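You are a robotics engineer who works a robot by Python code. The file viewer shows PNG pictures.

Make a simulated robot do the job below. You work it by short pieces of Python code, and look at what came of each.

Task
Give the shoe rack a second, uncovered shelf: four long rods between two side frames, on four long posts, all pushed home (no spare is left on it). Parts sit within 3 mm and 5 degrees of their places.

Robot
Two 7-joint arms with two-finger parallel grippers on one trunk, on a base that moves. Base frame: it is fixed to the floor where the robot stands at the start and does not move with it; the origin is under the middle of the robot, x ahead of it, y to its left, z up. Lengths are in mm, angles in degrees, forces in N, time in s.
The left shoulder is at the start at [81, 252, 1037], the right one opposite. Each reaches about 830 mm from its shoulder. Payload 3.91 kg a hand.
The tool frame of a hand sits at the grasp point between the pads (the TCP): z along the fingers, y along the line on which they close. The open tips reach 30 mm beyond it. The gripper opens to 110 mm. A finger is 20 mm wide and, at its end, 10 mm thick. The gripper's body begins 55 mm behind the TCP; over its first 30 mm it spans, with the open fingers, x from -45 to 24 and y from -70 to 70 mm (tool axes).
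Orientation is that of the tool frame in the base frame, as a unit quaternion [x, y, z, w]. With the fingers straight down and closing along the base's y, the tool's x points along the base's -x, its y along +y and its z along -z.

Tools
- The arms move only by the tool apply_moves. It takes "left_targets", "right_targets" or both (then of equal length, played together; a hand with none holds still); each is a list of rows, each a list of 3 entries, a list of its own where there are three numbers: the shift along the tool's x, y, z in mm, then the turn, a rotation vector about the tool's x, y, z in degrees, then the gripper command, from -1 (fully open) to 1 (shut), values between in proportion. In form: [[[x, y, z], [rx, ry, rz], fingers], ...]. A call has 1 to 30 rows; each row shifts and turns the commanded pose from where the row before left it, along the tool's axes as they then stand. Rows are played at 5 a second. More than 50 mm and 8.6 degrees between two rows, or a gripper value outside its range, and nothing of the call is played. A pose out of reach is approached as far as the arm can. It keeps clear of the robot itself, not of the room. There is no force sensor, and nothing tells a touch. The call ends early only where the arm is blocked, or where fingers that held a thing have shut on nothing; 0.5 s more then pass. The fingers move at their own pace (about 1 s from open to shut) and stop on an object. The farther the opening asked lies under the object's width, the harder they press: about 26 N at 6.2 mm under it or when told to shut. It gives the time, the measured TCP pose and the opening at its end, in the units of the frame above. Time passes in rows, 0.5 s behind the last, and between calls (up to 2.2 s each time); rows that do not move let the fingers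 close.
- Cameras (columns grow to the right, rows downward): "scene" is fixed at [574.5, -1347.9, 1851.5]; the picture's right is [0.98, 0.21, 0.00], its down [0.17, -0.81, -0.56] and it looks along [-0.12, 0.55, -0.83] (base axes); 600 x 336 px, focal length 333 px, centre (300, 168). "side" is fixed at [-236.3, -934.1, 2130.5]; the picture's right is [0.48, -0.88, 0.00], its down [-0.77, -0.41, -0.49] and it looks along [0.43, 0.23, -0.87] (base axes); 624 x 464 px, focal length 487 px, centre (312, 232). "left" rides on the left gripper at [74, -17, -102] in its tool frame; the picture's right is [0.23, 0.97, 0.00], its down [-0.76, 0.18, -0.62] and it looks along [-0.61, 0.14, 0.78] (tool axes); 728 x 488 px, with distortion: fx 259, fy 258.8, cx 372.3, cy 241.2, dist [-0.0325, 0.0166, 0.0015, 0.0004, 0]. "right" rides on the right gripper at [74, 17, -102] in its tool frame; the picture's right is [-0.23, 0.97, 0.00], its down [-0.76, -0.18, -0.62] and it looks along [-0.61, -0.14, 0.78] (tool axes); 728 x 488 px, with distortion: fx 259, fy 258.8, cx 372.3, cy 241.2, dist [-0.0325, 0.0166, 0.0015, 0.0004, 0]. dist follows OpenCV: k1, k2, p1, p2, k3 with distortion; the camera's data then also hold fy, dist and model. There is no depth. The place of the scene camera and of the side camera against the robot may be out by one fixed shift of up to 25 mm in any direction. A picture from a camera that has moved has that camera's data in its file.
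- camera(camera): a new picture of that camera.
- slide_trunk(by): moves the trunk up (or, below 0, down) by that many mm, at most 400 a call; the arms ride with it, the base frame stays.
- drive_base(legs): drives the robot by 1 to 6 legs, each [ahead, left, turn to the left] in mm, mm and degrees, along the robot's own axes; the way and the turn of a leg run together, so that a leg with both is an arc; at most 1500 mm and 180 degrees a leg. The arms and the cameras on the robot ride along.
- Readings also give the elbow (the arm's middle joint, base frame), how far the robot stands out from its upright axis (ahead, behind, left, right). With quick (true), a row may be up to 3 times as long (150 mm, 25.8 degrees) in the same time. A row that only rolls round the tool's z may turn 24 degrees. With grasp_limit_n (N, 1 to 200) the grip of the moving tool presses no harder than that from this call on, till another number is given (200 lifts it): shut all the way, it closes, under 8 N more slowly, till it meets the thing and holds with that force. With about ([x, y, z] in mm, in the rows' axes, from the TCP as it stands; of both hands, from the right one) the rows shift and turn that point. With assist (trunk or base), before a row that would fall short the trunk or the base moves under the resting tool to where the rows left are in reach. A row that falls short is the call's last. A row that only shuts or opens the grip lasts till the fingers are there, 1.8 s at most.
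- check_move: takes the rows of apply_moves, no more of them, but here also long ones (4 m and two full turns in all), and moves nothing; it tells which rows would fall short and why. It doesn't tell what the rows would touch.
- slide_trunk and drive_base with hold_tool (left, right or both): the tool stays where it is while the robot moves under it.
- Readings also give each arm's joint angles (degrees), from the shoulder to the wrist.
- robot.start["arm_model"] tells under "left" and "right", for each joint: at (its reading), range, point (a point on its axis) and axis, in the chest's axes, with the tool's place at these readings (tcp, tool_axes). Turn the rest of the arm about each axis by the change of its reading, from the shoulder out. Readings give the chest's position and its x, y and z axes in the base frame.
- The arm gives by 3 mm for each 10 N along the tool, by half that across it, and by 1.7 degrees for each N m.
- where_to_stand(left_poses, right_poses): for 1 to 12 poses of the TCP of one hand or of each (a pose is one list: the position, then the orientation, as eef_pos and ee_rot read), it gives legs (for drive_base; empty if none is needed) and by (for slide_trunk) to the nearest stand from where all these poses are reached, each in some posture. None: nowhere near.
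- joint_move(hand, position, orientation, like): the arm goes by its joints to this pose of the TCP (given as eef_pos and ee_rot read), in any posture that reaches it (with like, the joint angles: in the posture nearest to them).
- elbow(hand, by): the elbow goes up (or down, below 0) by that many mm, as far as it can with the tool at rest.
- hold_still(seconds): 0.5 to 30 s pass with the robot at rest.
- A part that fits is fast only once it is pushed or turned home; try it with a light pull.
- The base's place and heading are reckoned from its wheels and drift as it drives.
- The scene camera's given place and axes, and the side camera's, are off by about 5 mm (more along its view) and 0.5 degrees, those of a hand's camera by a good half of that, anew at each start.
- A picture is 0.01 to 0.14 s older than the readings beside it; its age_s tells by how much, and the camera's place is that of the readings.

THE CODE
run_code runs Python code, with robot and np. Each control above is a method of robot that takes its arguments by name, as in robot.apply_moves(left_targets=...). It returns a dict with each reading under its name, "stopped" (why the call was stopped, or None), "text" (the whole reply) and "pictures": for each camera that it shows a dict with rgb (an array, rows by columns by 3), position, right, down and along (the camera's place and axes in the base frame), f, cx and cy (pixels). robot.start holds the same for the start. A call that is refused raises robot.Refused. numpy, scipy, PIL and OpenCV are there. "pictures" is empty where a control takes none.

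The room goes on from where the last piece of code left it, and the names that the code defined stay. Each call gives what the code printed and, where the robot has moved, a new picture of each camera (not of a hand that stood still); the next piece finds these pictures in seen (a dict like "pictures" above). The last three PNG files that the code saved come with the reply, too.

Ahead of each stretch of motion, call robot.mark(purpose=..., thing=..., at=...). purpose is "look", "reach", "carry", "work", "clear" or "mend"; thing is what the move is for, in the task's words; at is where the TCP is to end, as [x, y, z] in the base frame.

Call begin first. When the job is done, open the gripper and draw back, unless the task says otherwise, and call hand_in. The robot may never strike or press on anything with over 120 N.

Request:
begin()

```text
The code runs in /workdir/runs/start0.
clock: 0.0
left_eef_pos: [431.5, -13.3, 1160.0]
left_ee_rot: [0.0, 1.0, 0.0, -0.001]
left_finger_gap: 109.6
left_joint angles: [152.9, 5.0, -71.3, 76.3, -64.1, 115.2, -97.8]
left_elbow: [369.8, 254.1, 1208.0]
right_eef_pos: [285.4, -323.4, 1157.1]
right_ee_rot: [0.0, 1.0, 0.0, 0.0]
right_finger_gap: 110.2
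right_joint angles: [36.7, 119.9, 45.4, 118.6, -37.3, 109.5, -129.5]
right_elbow: [92.0, -530.1, 1221.6]
trunk travel left (down, up): [-298.0, 216.0]
robot x, y, heading: [0.5, -1.3, 0.1]
stands out: [480.0, 316.0, 325.0, 609.0]
chest position: [63.9, -0.5, 1048.8]
chest axes: [[0.8319, 0.0, -0.555], [0.0, 1.0, 0.0], [0.555, 0.0, 0.8319]]
at 0 s; pictures: scene, right, left, side
```

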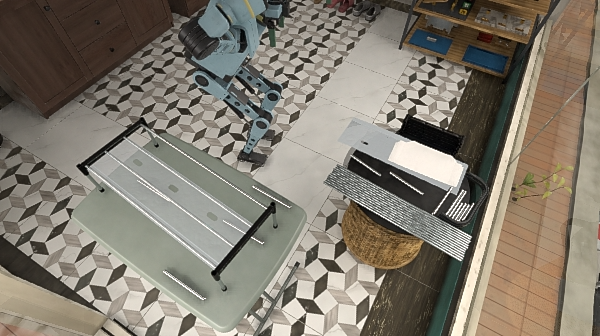

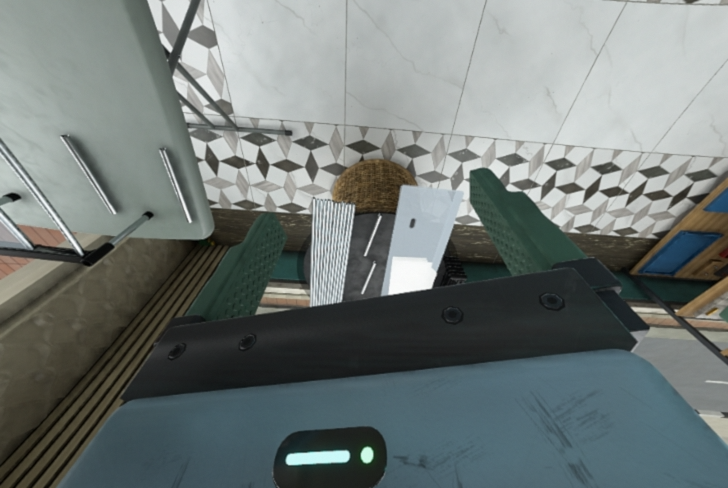

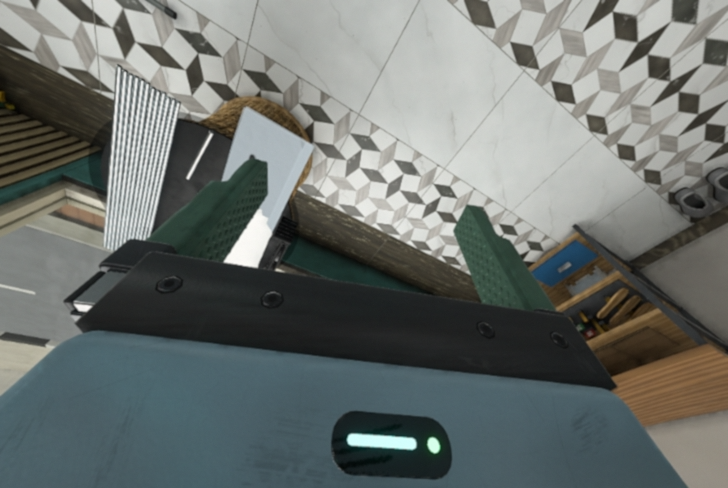

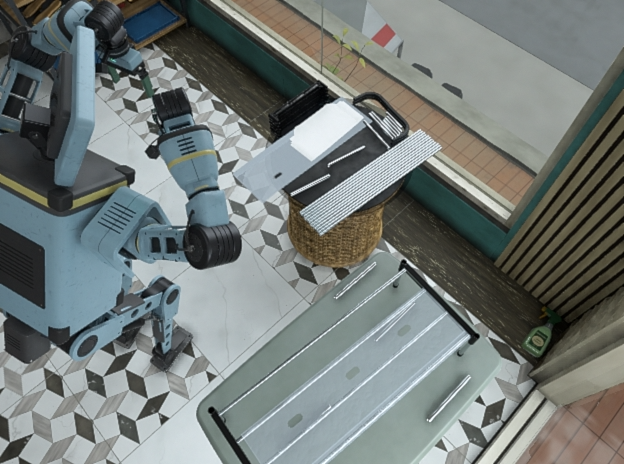

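```python
import numpy as np, cv2, json
from PIL import Image
print(robot.start.keys())
P=robot.start['pictures']
for k,v in P.items():
    print(k,{a:(b if a!='rgb' else b.shape) for a,b in v.items()})
print(robot.start['arm_model'])
def up(img,box=None,s=4,name='a.png'):
    im=Image.fromarray(img)
    if box: im=im.crop(box)
    im=im.resize((int(im.width*s),int(im.height*s)),Image.LANCZOS)
    im.save(name)
up(P['scene']['rgb'],(40,90,330,336),5,'a.png')
up(P['scene']['rgb'],(310,95,510,280),6,'b.png')
up(P['side']['rgb'],(220,60,460,280),5,'c.png')
```

```text
dict_keys(['stopped', 'text', 'clock', 'left_eef_pos', 'left_ee_rot', 'left_finger_gap', 'left_joint angles', 'left_elbow', 'right_eef_pos', 'right_ee_rot', 'right_finger_gap', 'right_joint angles', 'right_elbow', 'trunk travel left (down, up)', 'robot x, y, heading', 'stands out', 'chest position', 'chest axes', 'pictures', 'arm_model'])
scene {'position': array([  574.5, -1347.9,  1851.5]), 'right': array([0.9786, 0.2056, 0.    ]), 'down': array([ 0.1697, -0.8078, -0.5645]), 'along': array([-0.1161,  0.5525, -0.8254]), 'f': 333.1, 'cx': 300.0, 'cy': 168.0, 'age_s': 0.026, 'rgb': (336, 600, 3)}
right {'position': array([ 212.9, -307.2, 1260.3]), 'right': array([2.274e-01, 9.738e-01, 4.000e-04]), 'down': array([ 0.7606, -0.1778,  0.6245]), 'along': array([ 0.6081, -0.1417, -0.7811]), 'f': 259.0, 'cx': 372.3, 'cy': 241.2, 'fy': 258.8, 'dist': array([-0.0325,  0.0166,  0.0015,  0.0004,  0.    ]), 'model': 'radial', 'age_s': 0.033, 'rgb': (488, 728, 3)}
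left {'position': array([ 359.1,  -30.5, 1263.7]), 'right': array([-2.276e-01,  9.738e-01,  1.000e-04]), 'down': array([0.761 , 0.1778, 0.6239]), 'along': array([ 0.6075,  0.142 , -0.7815]), 'f': 259.0, 'cx': 372.3, 'cy': 241.2, 'fy': 258.8, 'dist': array([-0.0325,  0.0166,  0.0015,  0.0004,  0.    ]), 'model': 'radial', 'age_s': 0.022, 'rgb': (488, 728, 3)}
side {'position': array([-236.3, -934.1, 2130.5]), 'right': array([ 0.4756, -0.8797,  0.    ]), 'down': array([-0.7663, -0.4143, -0.491 ]), 'along': array([ 0.4319,  0.2335, -0.8712]), 'f': 487.1, 'cx': 312.0, 'cy': 232.0, 'age_s': 0.026, 'rgb': (464, 624, 3)}
{'left': {'at': [152.86, 5.04, -71.3, 76.33, -64.06, 115.16, -97.8], 'range': [[-66.0, 170.0], [-23.0, 147.0], [-147.0, 147.0], [2.0, 144.0], [-164.0, 164.0], [-115.0, 115.0], [-172.0, 172.0]], 'point': [[20.0, 182.0, 0.0], [20.0, 252.0, 0.0], [65.4, 260.8, 88.5], [163.8, 253.0, 301.6], [165.7, 174.1, 367.5], [138.0, -13.1, 456.0], [168.5, -13.1, 410.3]], 'axis': [[0.0, -1.0, 0.0], [-0.8899, 0.0, 0.4561], [-0.4544, -0.0879, -0.8865], [0.8558, -0.3193, -0.407], [0.1328, 0.896, -0.4236], [0.8239, 0.1377, 0.5497], [-0.5551, 0.001, 0.8318]], 'slides': [False, False, False, False, False, False, False], 'tcp': [243.5, -13.2, 298.0], 'tool_axes': [[-0.8318, -0.002, -0.5551], [-0.0011, 1.0, -0.002], [0.5551, -0.001, -0.8318]]}, 'right': {'at': [36.71, 119.93, 45.38, 118.63, -37.27, 109.51, -129.54], 'range': [[-66.0, 170.0], [-23.0, 147.0], [-147.0, 147.0], [2.0, 144.0], [-164.0, 164.0], [-115.0, 115.0], [-172.0, 172.0]], 'point': [[20.0, -182.0, 0.0], [20.0, -252.0, 0.0], [-9.8, -338.5, 39.9], [-73.4, -529.8, 160.5], [-47.7, -476.0, 244.3], [17.8, -324.2, 371.9], [48.3, -324.2, 326.2]], 'axis': [[0.0, -1.0, 0.0], [-0.8017, 0.0, -0.5978], [-0.2982, -0.8666, 0.4], [-0.9345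, 0.3504, 0.0625], [0.3134, 0.727, 0.611], [-0.6415, 0.6365, -0.4282], [0.5553, 0.0002, -0.8317]], 'slides': [False, False, False, False, False, False, False], 'tcp': [123.3, -324.1, 213.9], 'tool_axes': [[-0.8317, -0.0002, -0.5553], [-0.0002, 1.0, 0.0], [0.5553, 0.0002, -0.8317]]}}
at 0 s; pictures: a.png, b.png, c.png
```

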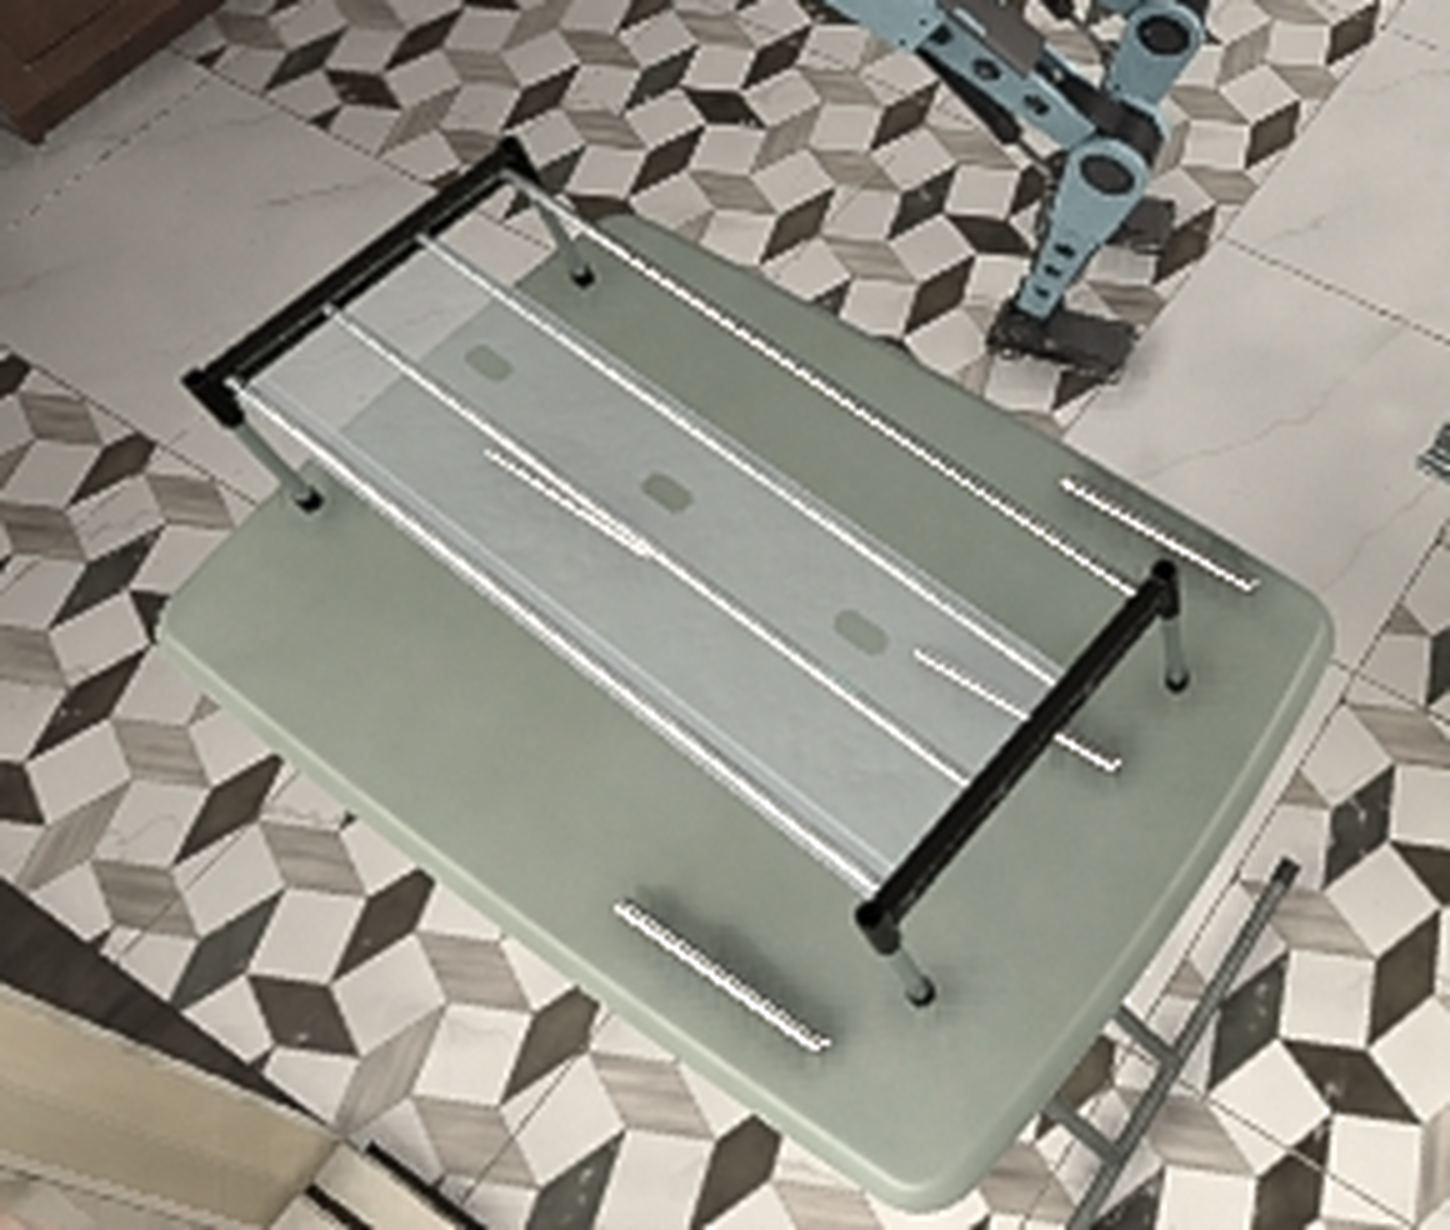

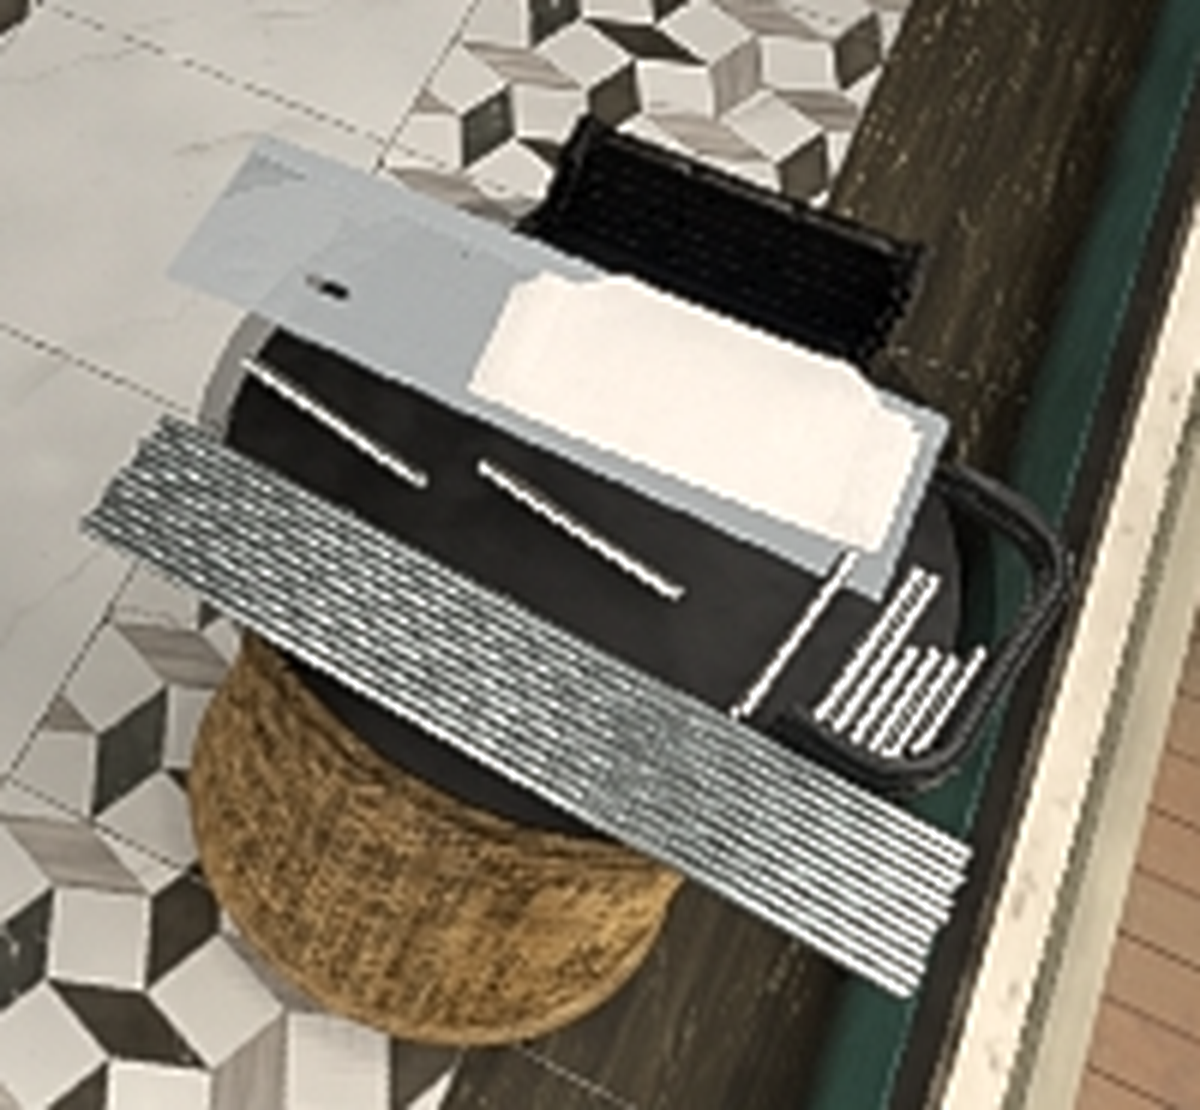

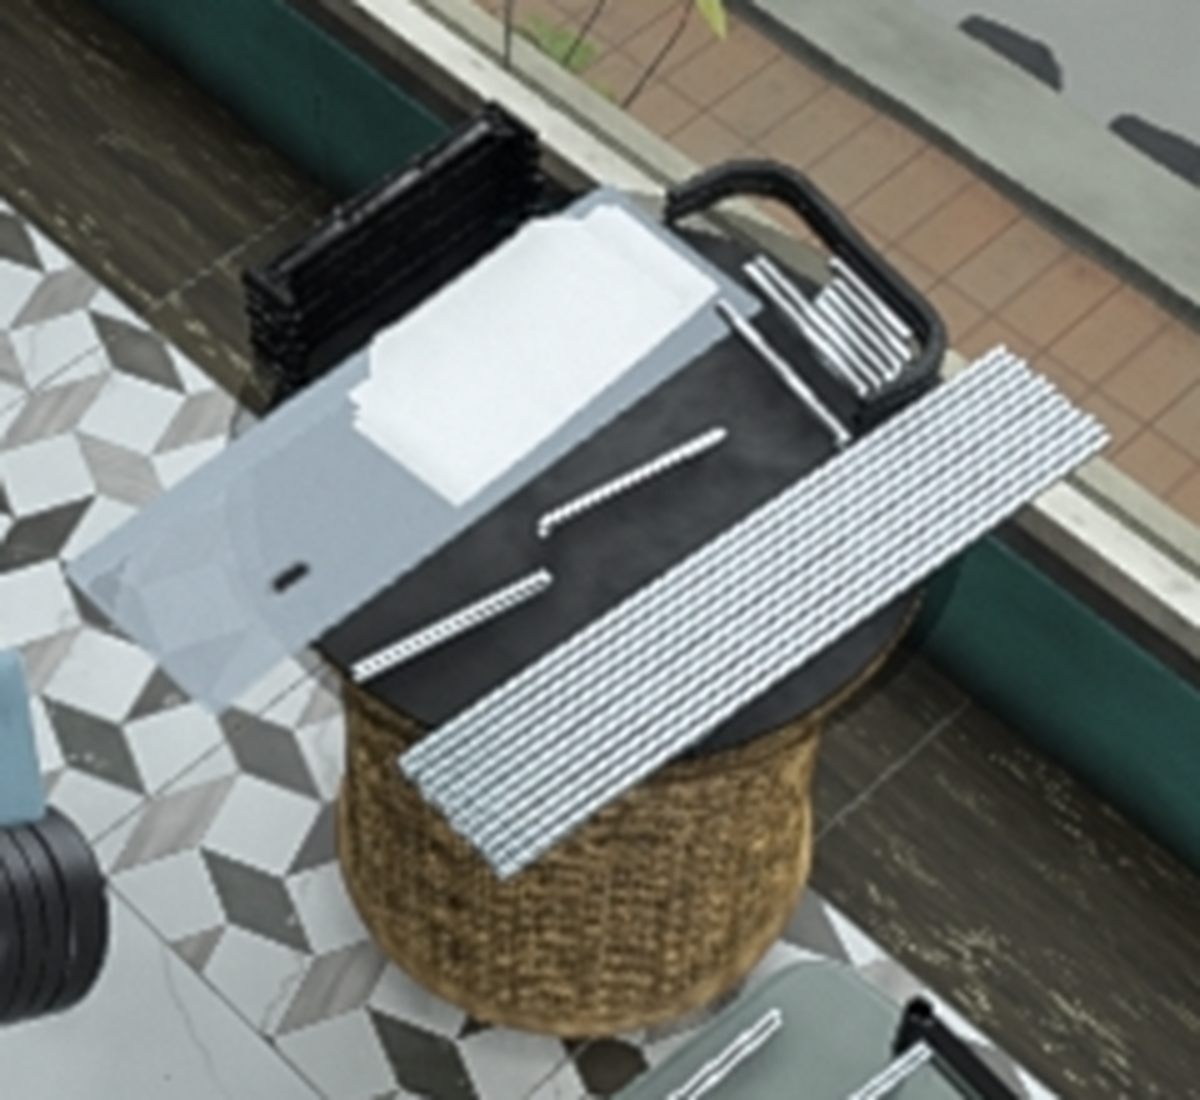

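```python
up(P['side']['rgb'],(180,235,520,464),4.5,'a.png')
up(P['right']['rgb'],(280,140,500,320),6,'b.png')
up(P['left']['rgb'],(80,50,330,290),5,'c.png')
```

```text
at 0 s; pictures: a.png, b.png, c.png
```

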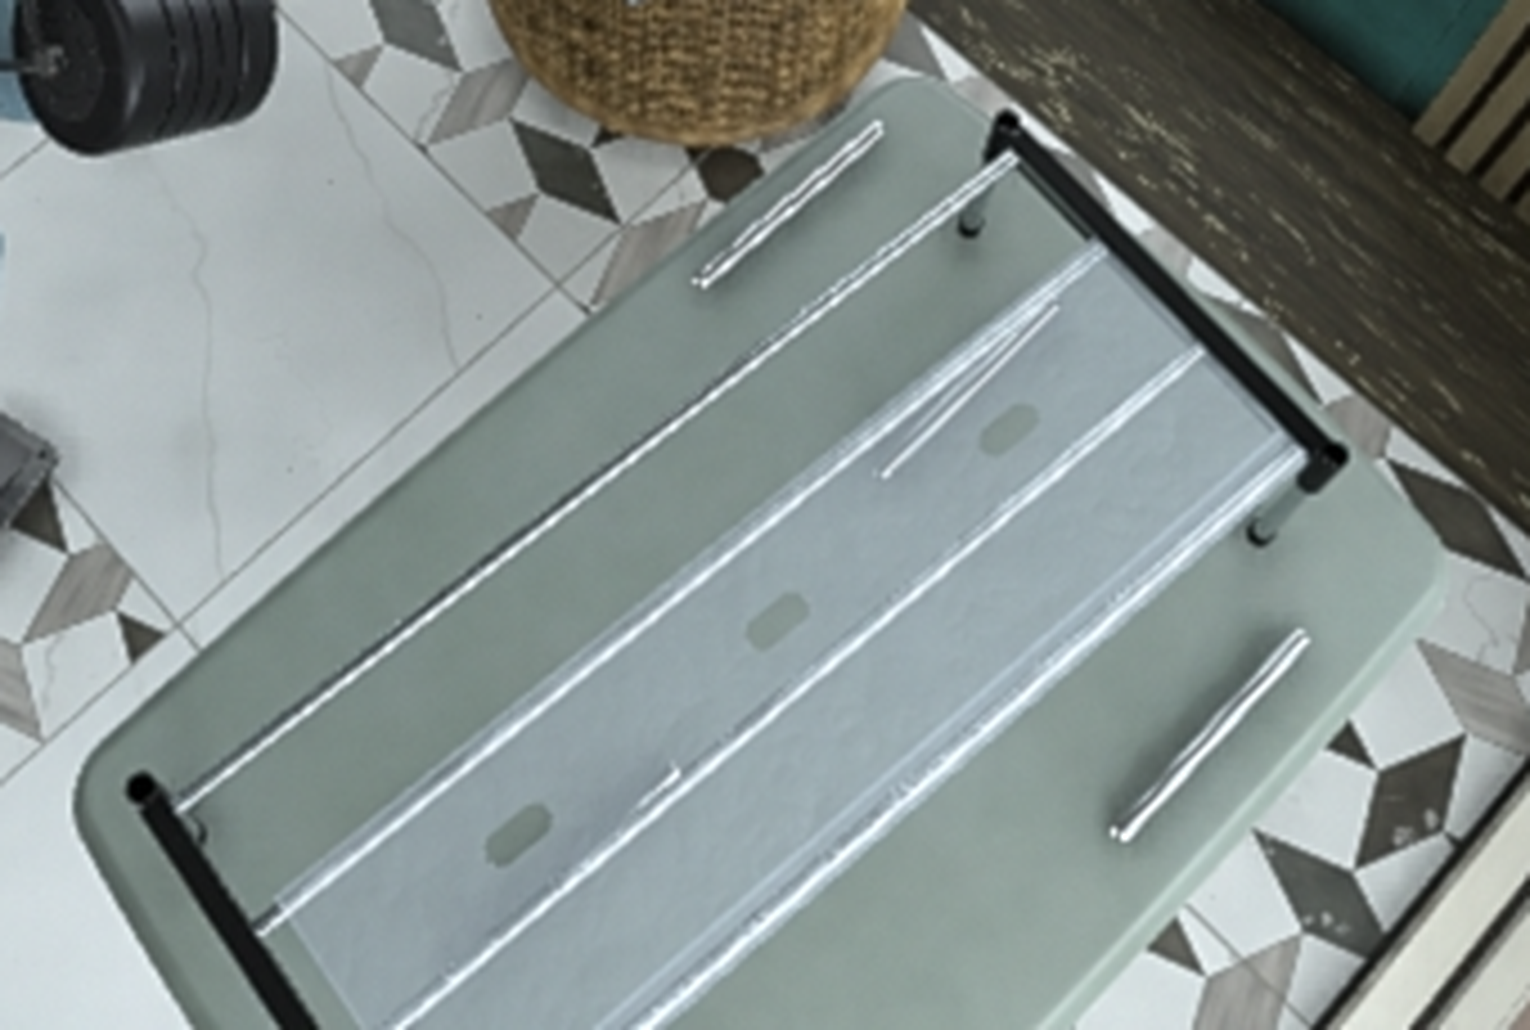

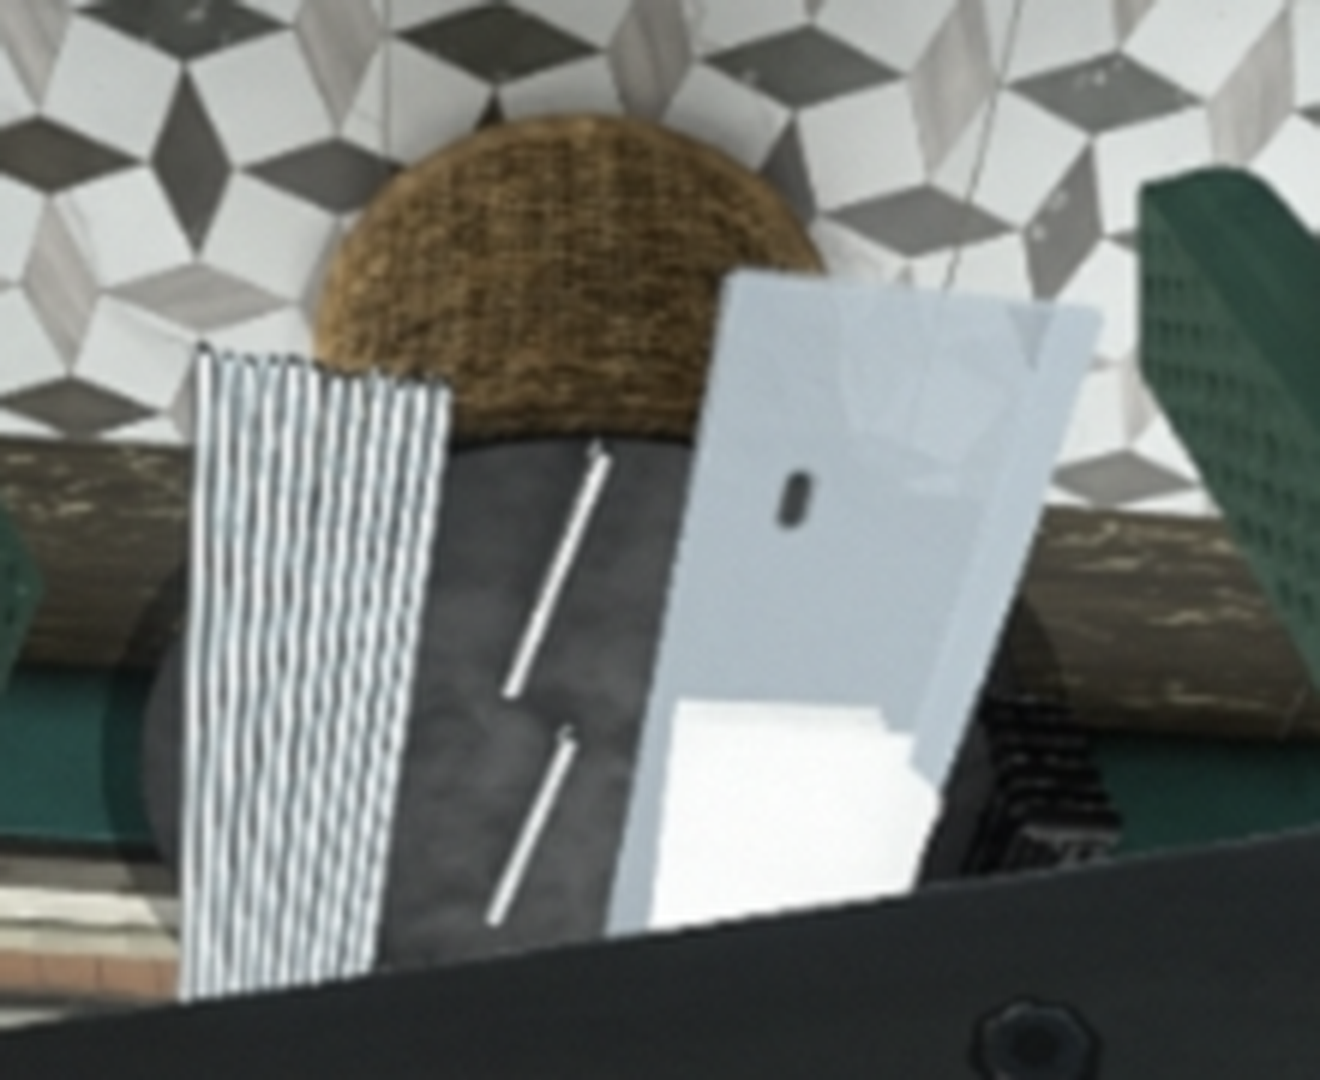

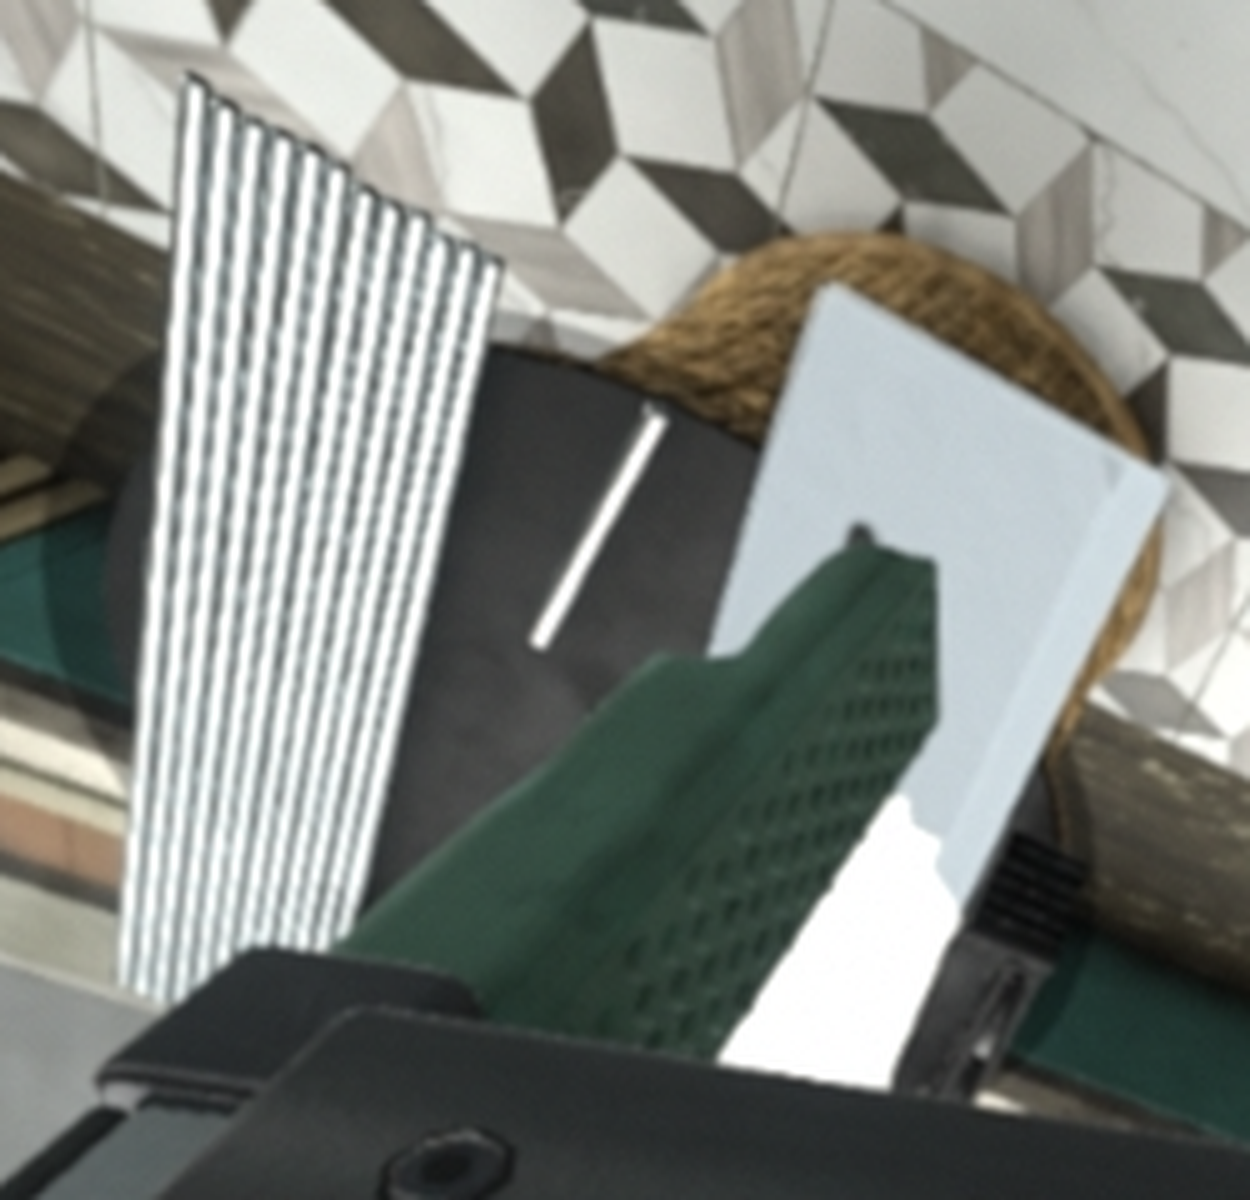

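```python
from scipy.spatial.transform import Rotation as Rot, Slerp
from scipy.optimize import least_squares
np.set_printoptions(precision=1,suppress=True,linewidth=160)
def camR(c): return np.array([c['right'],c['down'],c['along']],float)
def camK(c): return np.array([[c['f'],0,c['cx']],[0,c.get('fy',c['f']),c['cy']],[0,0,1.]])
def ray(c,uv):
    uv=np.array(uv,float).reshape(1,1,2)
    d=np.array(c.get('dist',np.zeros(5)),float)
    n=cv2.undistortPointsIter(uv,camK(c),d,None,None,(3,50,1e-9)).ravel()
    v=camR(c).T@np.array([n[0],n[1],1.]); return np.array(c['position'],float),v/np.linalg.norm(v)
def proj(c,X):
    X=np.atleast_2d(np.array(X,float)); Y=(X-c['position'])@camR(c).T
    d=np.array(c.get('dist',np.zeros(5)),float)
    p,_=cv2.projectPoints(Y.reshape(-1,1,3),np.zeros(3),np.zeros(3),camK(c),d)
    return p.reshape(-1,2)
def onz(c,uv,z):
    o,d=ray(c,uv); return o+d*(z-o[2])/d[2]
def tri(*obs):
    A=np.zeros((3,3));b=np.zeros(3);R=[]
    for c,uv in obs:
        o,d=ray(c,uv);M=np.eye(3)-np.outer(d,d);A+=M;b+=M@o;R.append((o,M))
    X=np.linalg.solve(A,b)
    return X,[round(float(np.linalg.norm(M@(X-o))),1) for o,M in R]
sc,sd,R0,L0=P['scene'],P['side'],P['right'],P['left']
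A=lambda x,y:(40+x/5,90+y/5)
B=lambda x,y:(310+x/6,95+y/6)
C=lambda x,y:(220+x/5,60+y/5)
D=lambda x,y:(180+x/4.5,235+y/4.5)
E=lambda x,y:(280+x/6,140+y/6)
F=lambda x,y:(80+x/5,50+y/5)
pts={
'sock NE':[(sc,A(1164,570)),(sd,D(1008,122))],
'sock SE':[(sc,A(870,915)),(sd,D(1335,457))],
'sock NW':[(sc,A(511,147)),(sd,D(141,787))],
'foot NE':[(sc,A(1177,685)),(sd,D(970,227))],
'foot SE':[(sc,A(922,997)),(sd,D(1259,537))],
'post1 a':[(sc,A(1063,482)),(sd,D(697,286))],
'post1 b':[(sc,A(1256,586)),(sd,D(882,125))],
'post2 a':[(sc,A(618,905)),(sd,D(1116,837))],
'post2 b':[(sc,A(828,1047)),(sd,D(1305,633))],
'post3 a':[(sc,A(917,652)),(sd,D(880,475))],
'post3 b':[(sc,A(1119,767)),(sd,D(1055,304))],
'post4 b':[(sc,A(650,552)),(sd,D(679,770))],
'kp1 a':[(sc,B(245,361)),(sd,C(355,673)),(R0,E(600,445)),(L0,F(655,410))],
'kp1 b':[(sc,B(427,484)),(sd,C(549,576)),(R0,E(508,695)),(L0,F(535,648))],
'kp2 a':[(sc,B(480,463)),(sd,C(540,528)),(R0,E(568,732))],
'kp2 b':[(sc,B(681,596)),(sd,C(724,431)),(R0,E(492,925))],
'kp3 a':[(sc,B(737,715)),(sd,C(848,441))],
'kp3 b':[(sc,B(853,553)),(sd,C(722,304))],
'rods near R':[(sc,B(83,524)),(sd,C(503,875)),(R0,E(203,350)),(L0,F(190,78))],
'rods near L':[(sc,B(168,420)),(sd,C(402,765)),(R0,E(444,385)),(L0,F(495,262))],
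'rods far R':[(sc,B(910,994)),(sd,C(1108,436))],
'rods far L':[(sc,B(971,852)),(sd,C(1002,348))],
'stack top a':[(sc,B(585,120)),(sd,C(250,275))],
'stack top b':[(sc,B(922,248)),(sd,C(494,103))],
'cover a':[(sc,B(165,275)),(sd,C(215,715)),(R0,E(728,270)),(L0,F(828,283))],
'cover b':[(sc,B(262,135)),(sd,C(66,568)),(R0,E(1103,311)),(L0,F(1170,480))],
}
for k,v in pts.items(): print(k,*tri(*v))
```

```text
sock NE [ 391.7 -880.9  933.5] [2.7, 2.7]
sock SE [  287.2 -1122.7   934.7] [1.7, 1.7]
sock NW [-175.9 -633.9  928.3] [2.1, 2.1]
foot NE [ 391.8 -883.4  771.2] [4.6, 4.6]
foot SE [  286.5 -1124.2   772.3] [2.7, 2.7]
post1 a [ 266.7 -741.6  773.5] [4.1, 4.1]
post1 b [ 429.5 -799.9  778. ] [4.0, 4.0]
post2 a [   77.8 -1110.9   779. ] [3.0, 3.0]
post2 b [  241.6 -1166.9   780.2] [1.7, 1.7]
post3 a [ 207.1 -900.9  778.9] [3.6, 3.6]
post3 b [ 367.8 -953.   774.5] [2.7, 2.7]
post4 b [  -9.7 -869.   782.8] [1.1, 1.1]
kp1 a [ 624.9 -380.8  599.7] [11.2, 3.8, 5.0, 3.7]
kp1 b [ 773.9 -466.7  600.5] [13.0, 2.4, 6.9, 5.0]
kp2 a [ 807.4 -442.1  604.7] [10.6, 3.9, 6.7]
kp2 b [ 957.3 -527.8  607.7] [13.8, 5.7, 8.3]
kp3 a [ 988.3 -623.5  613.7] [8.8, 8.8]
kp3 b [1072.6 -472.9  611.4] [7.5, 7.5]
rods near R [ 526.8 -556.7  597.3] [10.6, 0.8, 7.6, 3.3]
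rods near L [ 574.1 -448.1  595.2] [10.3, 1.8, 6.8, 3.6]
rods far R [1092.  -801.8  613.3] [7.9, 7.9]
rods far L [1139.2 -692.9  609.8] [8.1, 8.1]
stack top a [ 851.5 -162.2  694.5] [8.2, 8.2]
stack top b [1103.9 -243.4  696. ] [9.3, 9.3]
cover a [ 550.7 -300.4  586.1] [9.5, 2.1, 6.0, 4.9]
cover b [ 609.3 -130.1  589.4] [10.5, 3.1, 6.7, 3.4]
at 0 s; pictures: none, as the robot has not moved
```

```python
TH=np.radians(-23.5)
RM=Rot.from_euler('z',TH).as_matrix()   # room->base
def r2b(p): return np.array(p,float)@RM.T
def b2r(p): return np.array(p,float)@RM
for k,v in pts.items(): print(k,b2r(tri(*v)[0]))
def ortho(c,z,u0,u1,v0,v1,s=1.5,name='a.png',step=100):
    us=np.arange(u0,u1,1/s); vs=np.arange(v1,v0,-1/s)
    U,V=np.meshgrid(us,vs); X=r2b(np.stack([U.ravel(),V.ravel(),np.full(U.size,z)],1))
    p=proj(c,X).reshape(U.shape+(2,)).astype(np.float32)-0.5
    im=cv2.remap(c['rgb'],p[...,0],p[...,1],cv2.INTER_CUBIC)
    for u in range(int(np.ceil(u0/step))*step,int(u1),step):
        x=int((u-u0)*s); cv2.line(im,(x,0),(x,im.shape[0]),(255,255,0),1); cv2.putText(im,str(u),(x+2,14),0,.5,(255,0,0),1)
    for v in range(int(np.ceil(v0/step))*step,int(v1),step):
        y=int((v1-v)*s); cv2.line(im,(0,y),(im.shape[1],y),(255,255,0),1); cv2.putText(im,str(v),(2,y-2),0,.5,(255,0,0),1)
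    Image.fromarray(im).save(name)
ortho(sc,770,-50,900,-1150,-450,1.3,'a.png')
ortho(sd,595,550,1400,-450,350,1.3,'b.png')
ortho(sc,595,550,1400,-450,350,1.3,'c.png')
import inspect
print([m for m in dir(robot) if not m.startswith('_')])
```

```text
sock NE [ 710.5 -651.6  933.5]
sock SE [ 711.  -915.1  934.7]
sock NW [  91.5 -651.4  928.3]
foot NE [ 711.5 -653.9  771.2]
foot SE [ 711.  -916.7  772.3]
post1 a [ 540.2 -573.7  773.5]
post1 b [ 712.9 -562.3  778. ]
post2 a [ 514.3 -987.7  779. ]
post2 b [ 686.8 -973.8  780.2]
post3 a [ 549.2 -743.5  778.9]
post3 b [ 717.3 -727.3  774.5]
post4 b [ 337.6 -800.7  782.8]
kp1 a [ 724.9 -100.1  599.7]
kp1 b [ 895.8 -119.4  600.5]
kp2 a [916.7 -83.5 604.7]
kp2 b [1088.4 -102.3  607.7]
kp3 a [1154.9 -177.7  613.7]
kp3 b [1172.2   -6.   611.4]
rods near R [ 705.1 -300.5  597.3]
rods near L [ 705.2 -182.   595.2]
rods far R [1321.1 -299.8  613.3]
rods far L [1321.  -181.2  609.8]
stack top a [845.6 190.8 694.5]
stack top b [1109.4  216.9  696. ]
cover a [624.8 -55.9 586.1]
cover b [610.7 123.6 589.4]
['Refused', 'start']
at 0 s; pictures: a.png, b.png, c.png
```

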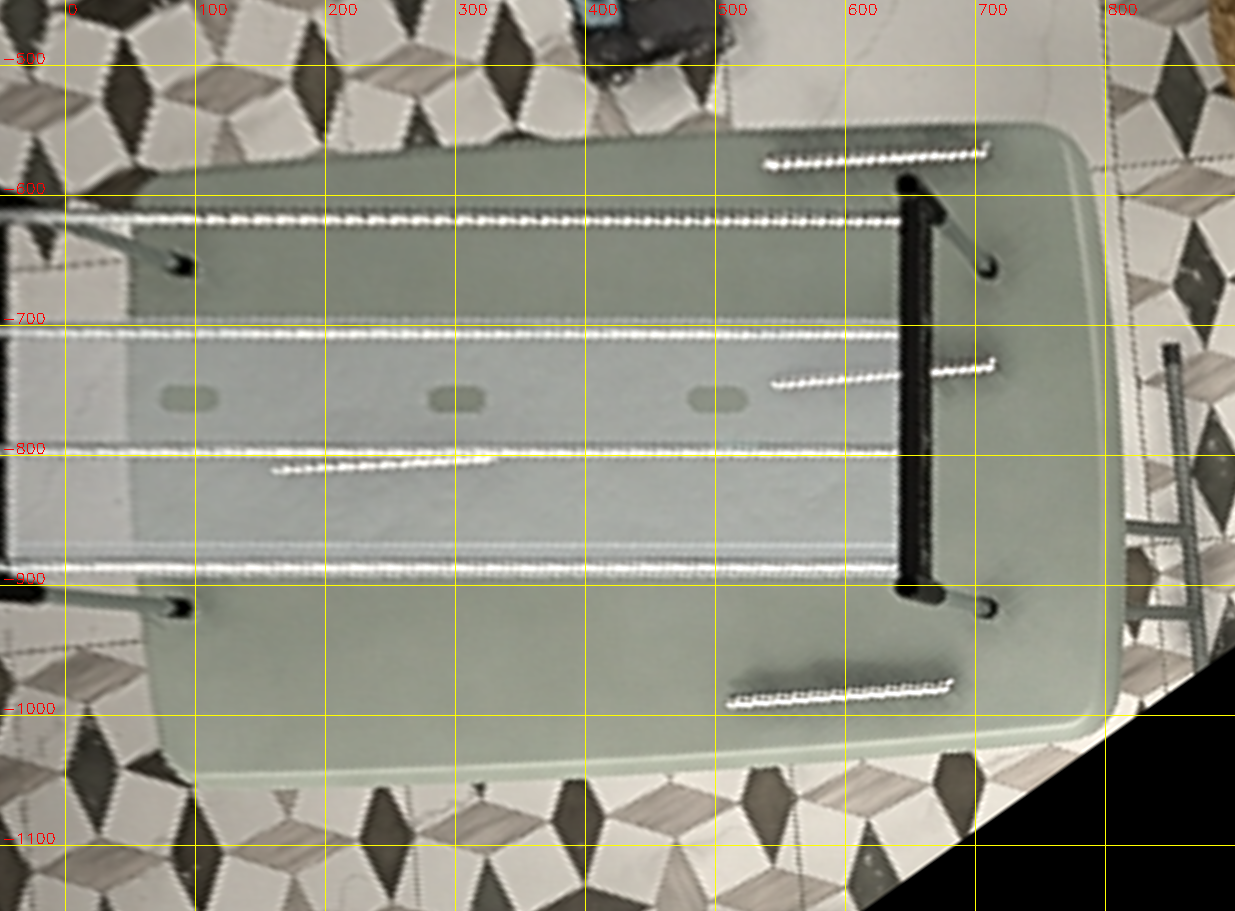

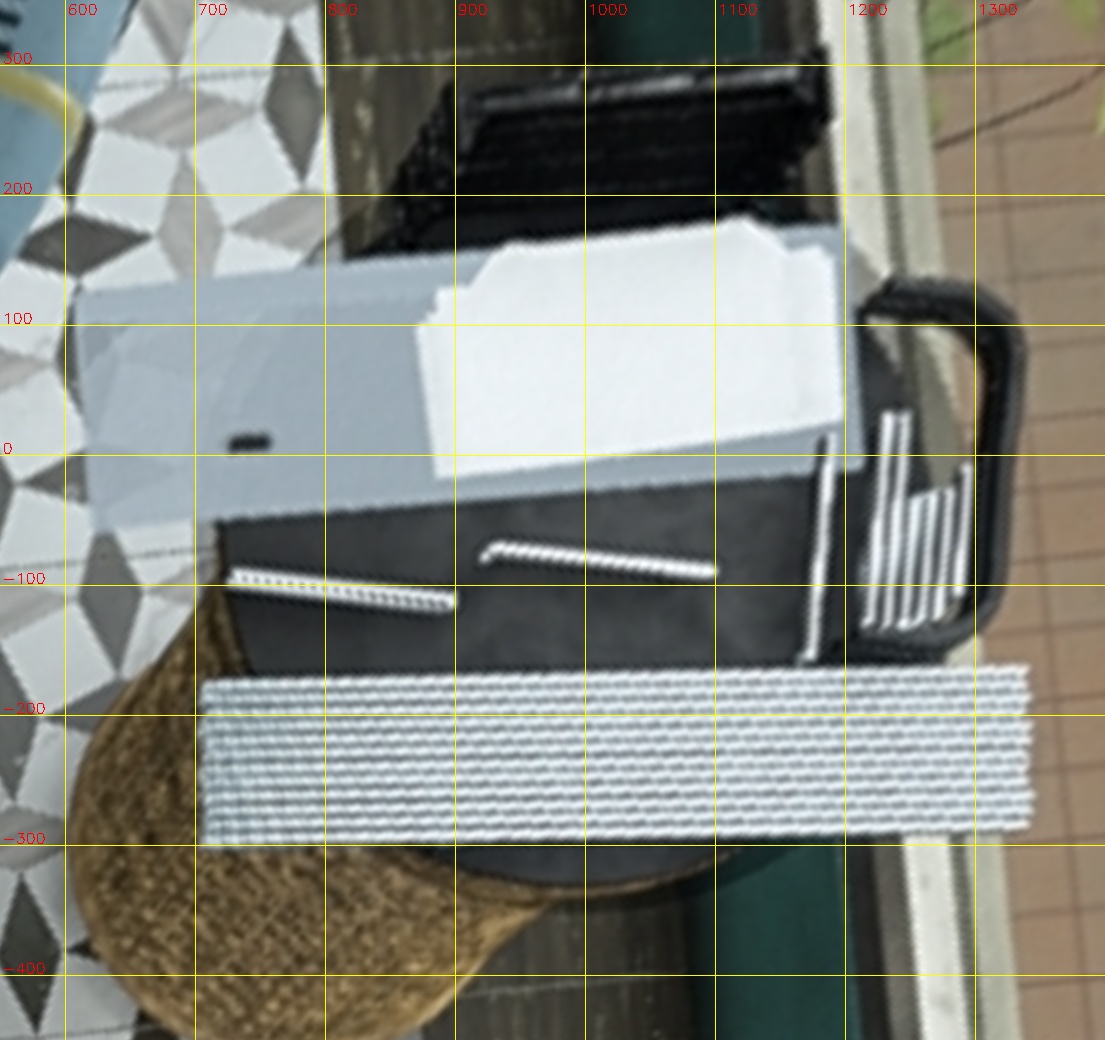

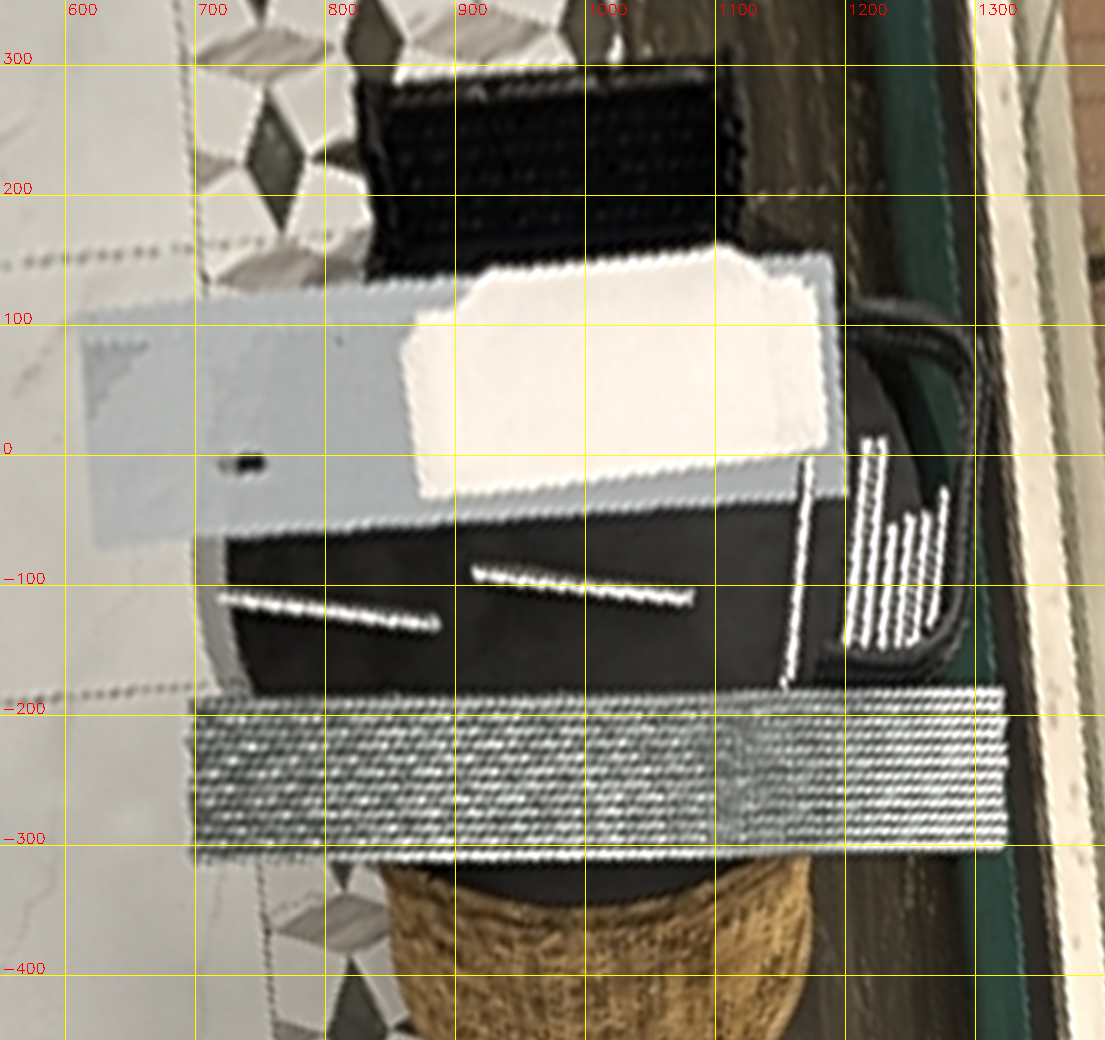

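```python
AM=robot.start['arm_model']
def fk_chest(h,q,full=False):
    m=AM[h]; R=np.eye(3); t=np.zeros(3); P_=[];A_=[]
    for i in range(7):
        a=np.array(m['axis'][i]);a=a/np.linalg.norm(a);p=np.array(m['point'][i])
        P_.append(R@p+t);A_.append(R@a)
        Ri=cv2.Rodrigues(a*np.radians(q[i]-m['at'][i]))[0]
        t=t+R@(p-Ri@p);R=R@Ri
    p=R@np.array(m['tcp'])+t; T=R@np.array(m['tool_axes']).T
    return (p,T,np.array(P_),np.array(A_)) if full else (p,T)
for h in ('left','right'):
    p,T,Pp,Aa=fk_chest(h,[0,0,0,0,0,0,0],True); print(h,p,'\n',T.T,'\n',Pp,'\n',np.round(Aa,2).tolist())
    p,T,Pp,Aa=fk_chest(h,[0,0,0,90,0,0,0],True); print(h,p,'\n',T.T)
def ori(z,x):
    z=np.array(z,float);z/=np.linalg.norm(z);x=np.array(x,float);x=x-z*(x@z);x/=np.linalg.norm(x)
    return np.stack([x,np.cross(z,x),z],1)
def pose7(p,R): return list(map(float,p))+list(map(float,Rot.from_matrix(R).as_quat()))
def rp(p,z,x): return pose7(r2b(p),RM@ori(z,x))
r=robot.where_to_stand(left_poses=[rp([1000,-93,622],[0,0,-1],[-1,0,0]),rp([980,200,700],[0,0,-1],[-1,0,0])],right_poses=[rp([810,-110,622],[0,0,-1],[-1,0,0]),rp([760,-325,597],[0,1,0],[1,0,0])])
print(r)
r=robot.check_move(left_targets=[[[0,0,500],[0,0,0],-1]])
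print(r)
```

```text
left [  20.1  252.1 -830. ] 
 [[-1.  0.  0.]
 [ 0.  1.  0.]
 [-0.  0. -1.]] 
 [[  20.   182.     0. ]
 [  20.   252.     0. ]
 [  20.   252.   -99.9]
 [  50.   252.1 -332.8]
 [  20.   252.1 -431.1]
 [  20.   252.  -640.1]
 [  20.1  252.  -695. ]] 
 [[0.0, -1.0, 0.0], [1.0, 0.0, 0.0], [-0.0, -0.0, 1.0], [-0.0, -1.0, -0.0], [0.0, -0.0, 1.0], [-0.0, -1.0, -0.0], [0.0, -0.0, 1.0]]
left [ 547.2  252.  -362.6] 
 [[-0.  0. -1.]
 [ 0.  1.  0.]
 [ 1. -0. -0.]]
right [  20.  -251.9 -830. ] 
 [[-1. -0.  0.]
 [-0.  1. -0.]
 [-0. -0. -1.]] 
 [[  20.  -182.     0. ]
 [  20.  -252.     0. ]
 [  20.  -252.   -99.8]
 [  49.9 -251.9 -332.8]
 [  19.9 -252.  -431.2]
 [  19.9 -252.  -640. ]
 [  20.  -252.  -695. ]] 
 [[0.0, -1.0, 0.0], [-1.0, 0.0, -0.0], [0.0, -0.0, -1.0], [-0.0, -1.0, -0.0], [-0.0, -0.0, -1.0], [0.0, -1.0, -0.0], [-0.0, -0.0, -1.0]]
right [ 547.1 -251.9 -362.8] 
 [[-0. -0. -1.]
 [ 0.  1. -0.]
 [ 1. -0. -0.]]
{'stopped': None, 'text': 'legs: [[375.0, -375.0, 0.0]]\nby: -200.0', 'legs': [[375.0, -375.0, 0.0]], 'by': -200.0, 'pictures': {}}
{'stopped': None, 'text': 'every row is in reach', 'every row is in reach': '', 'pictures': {}}
at 0 s; pictures: scene, side
```

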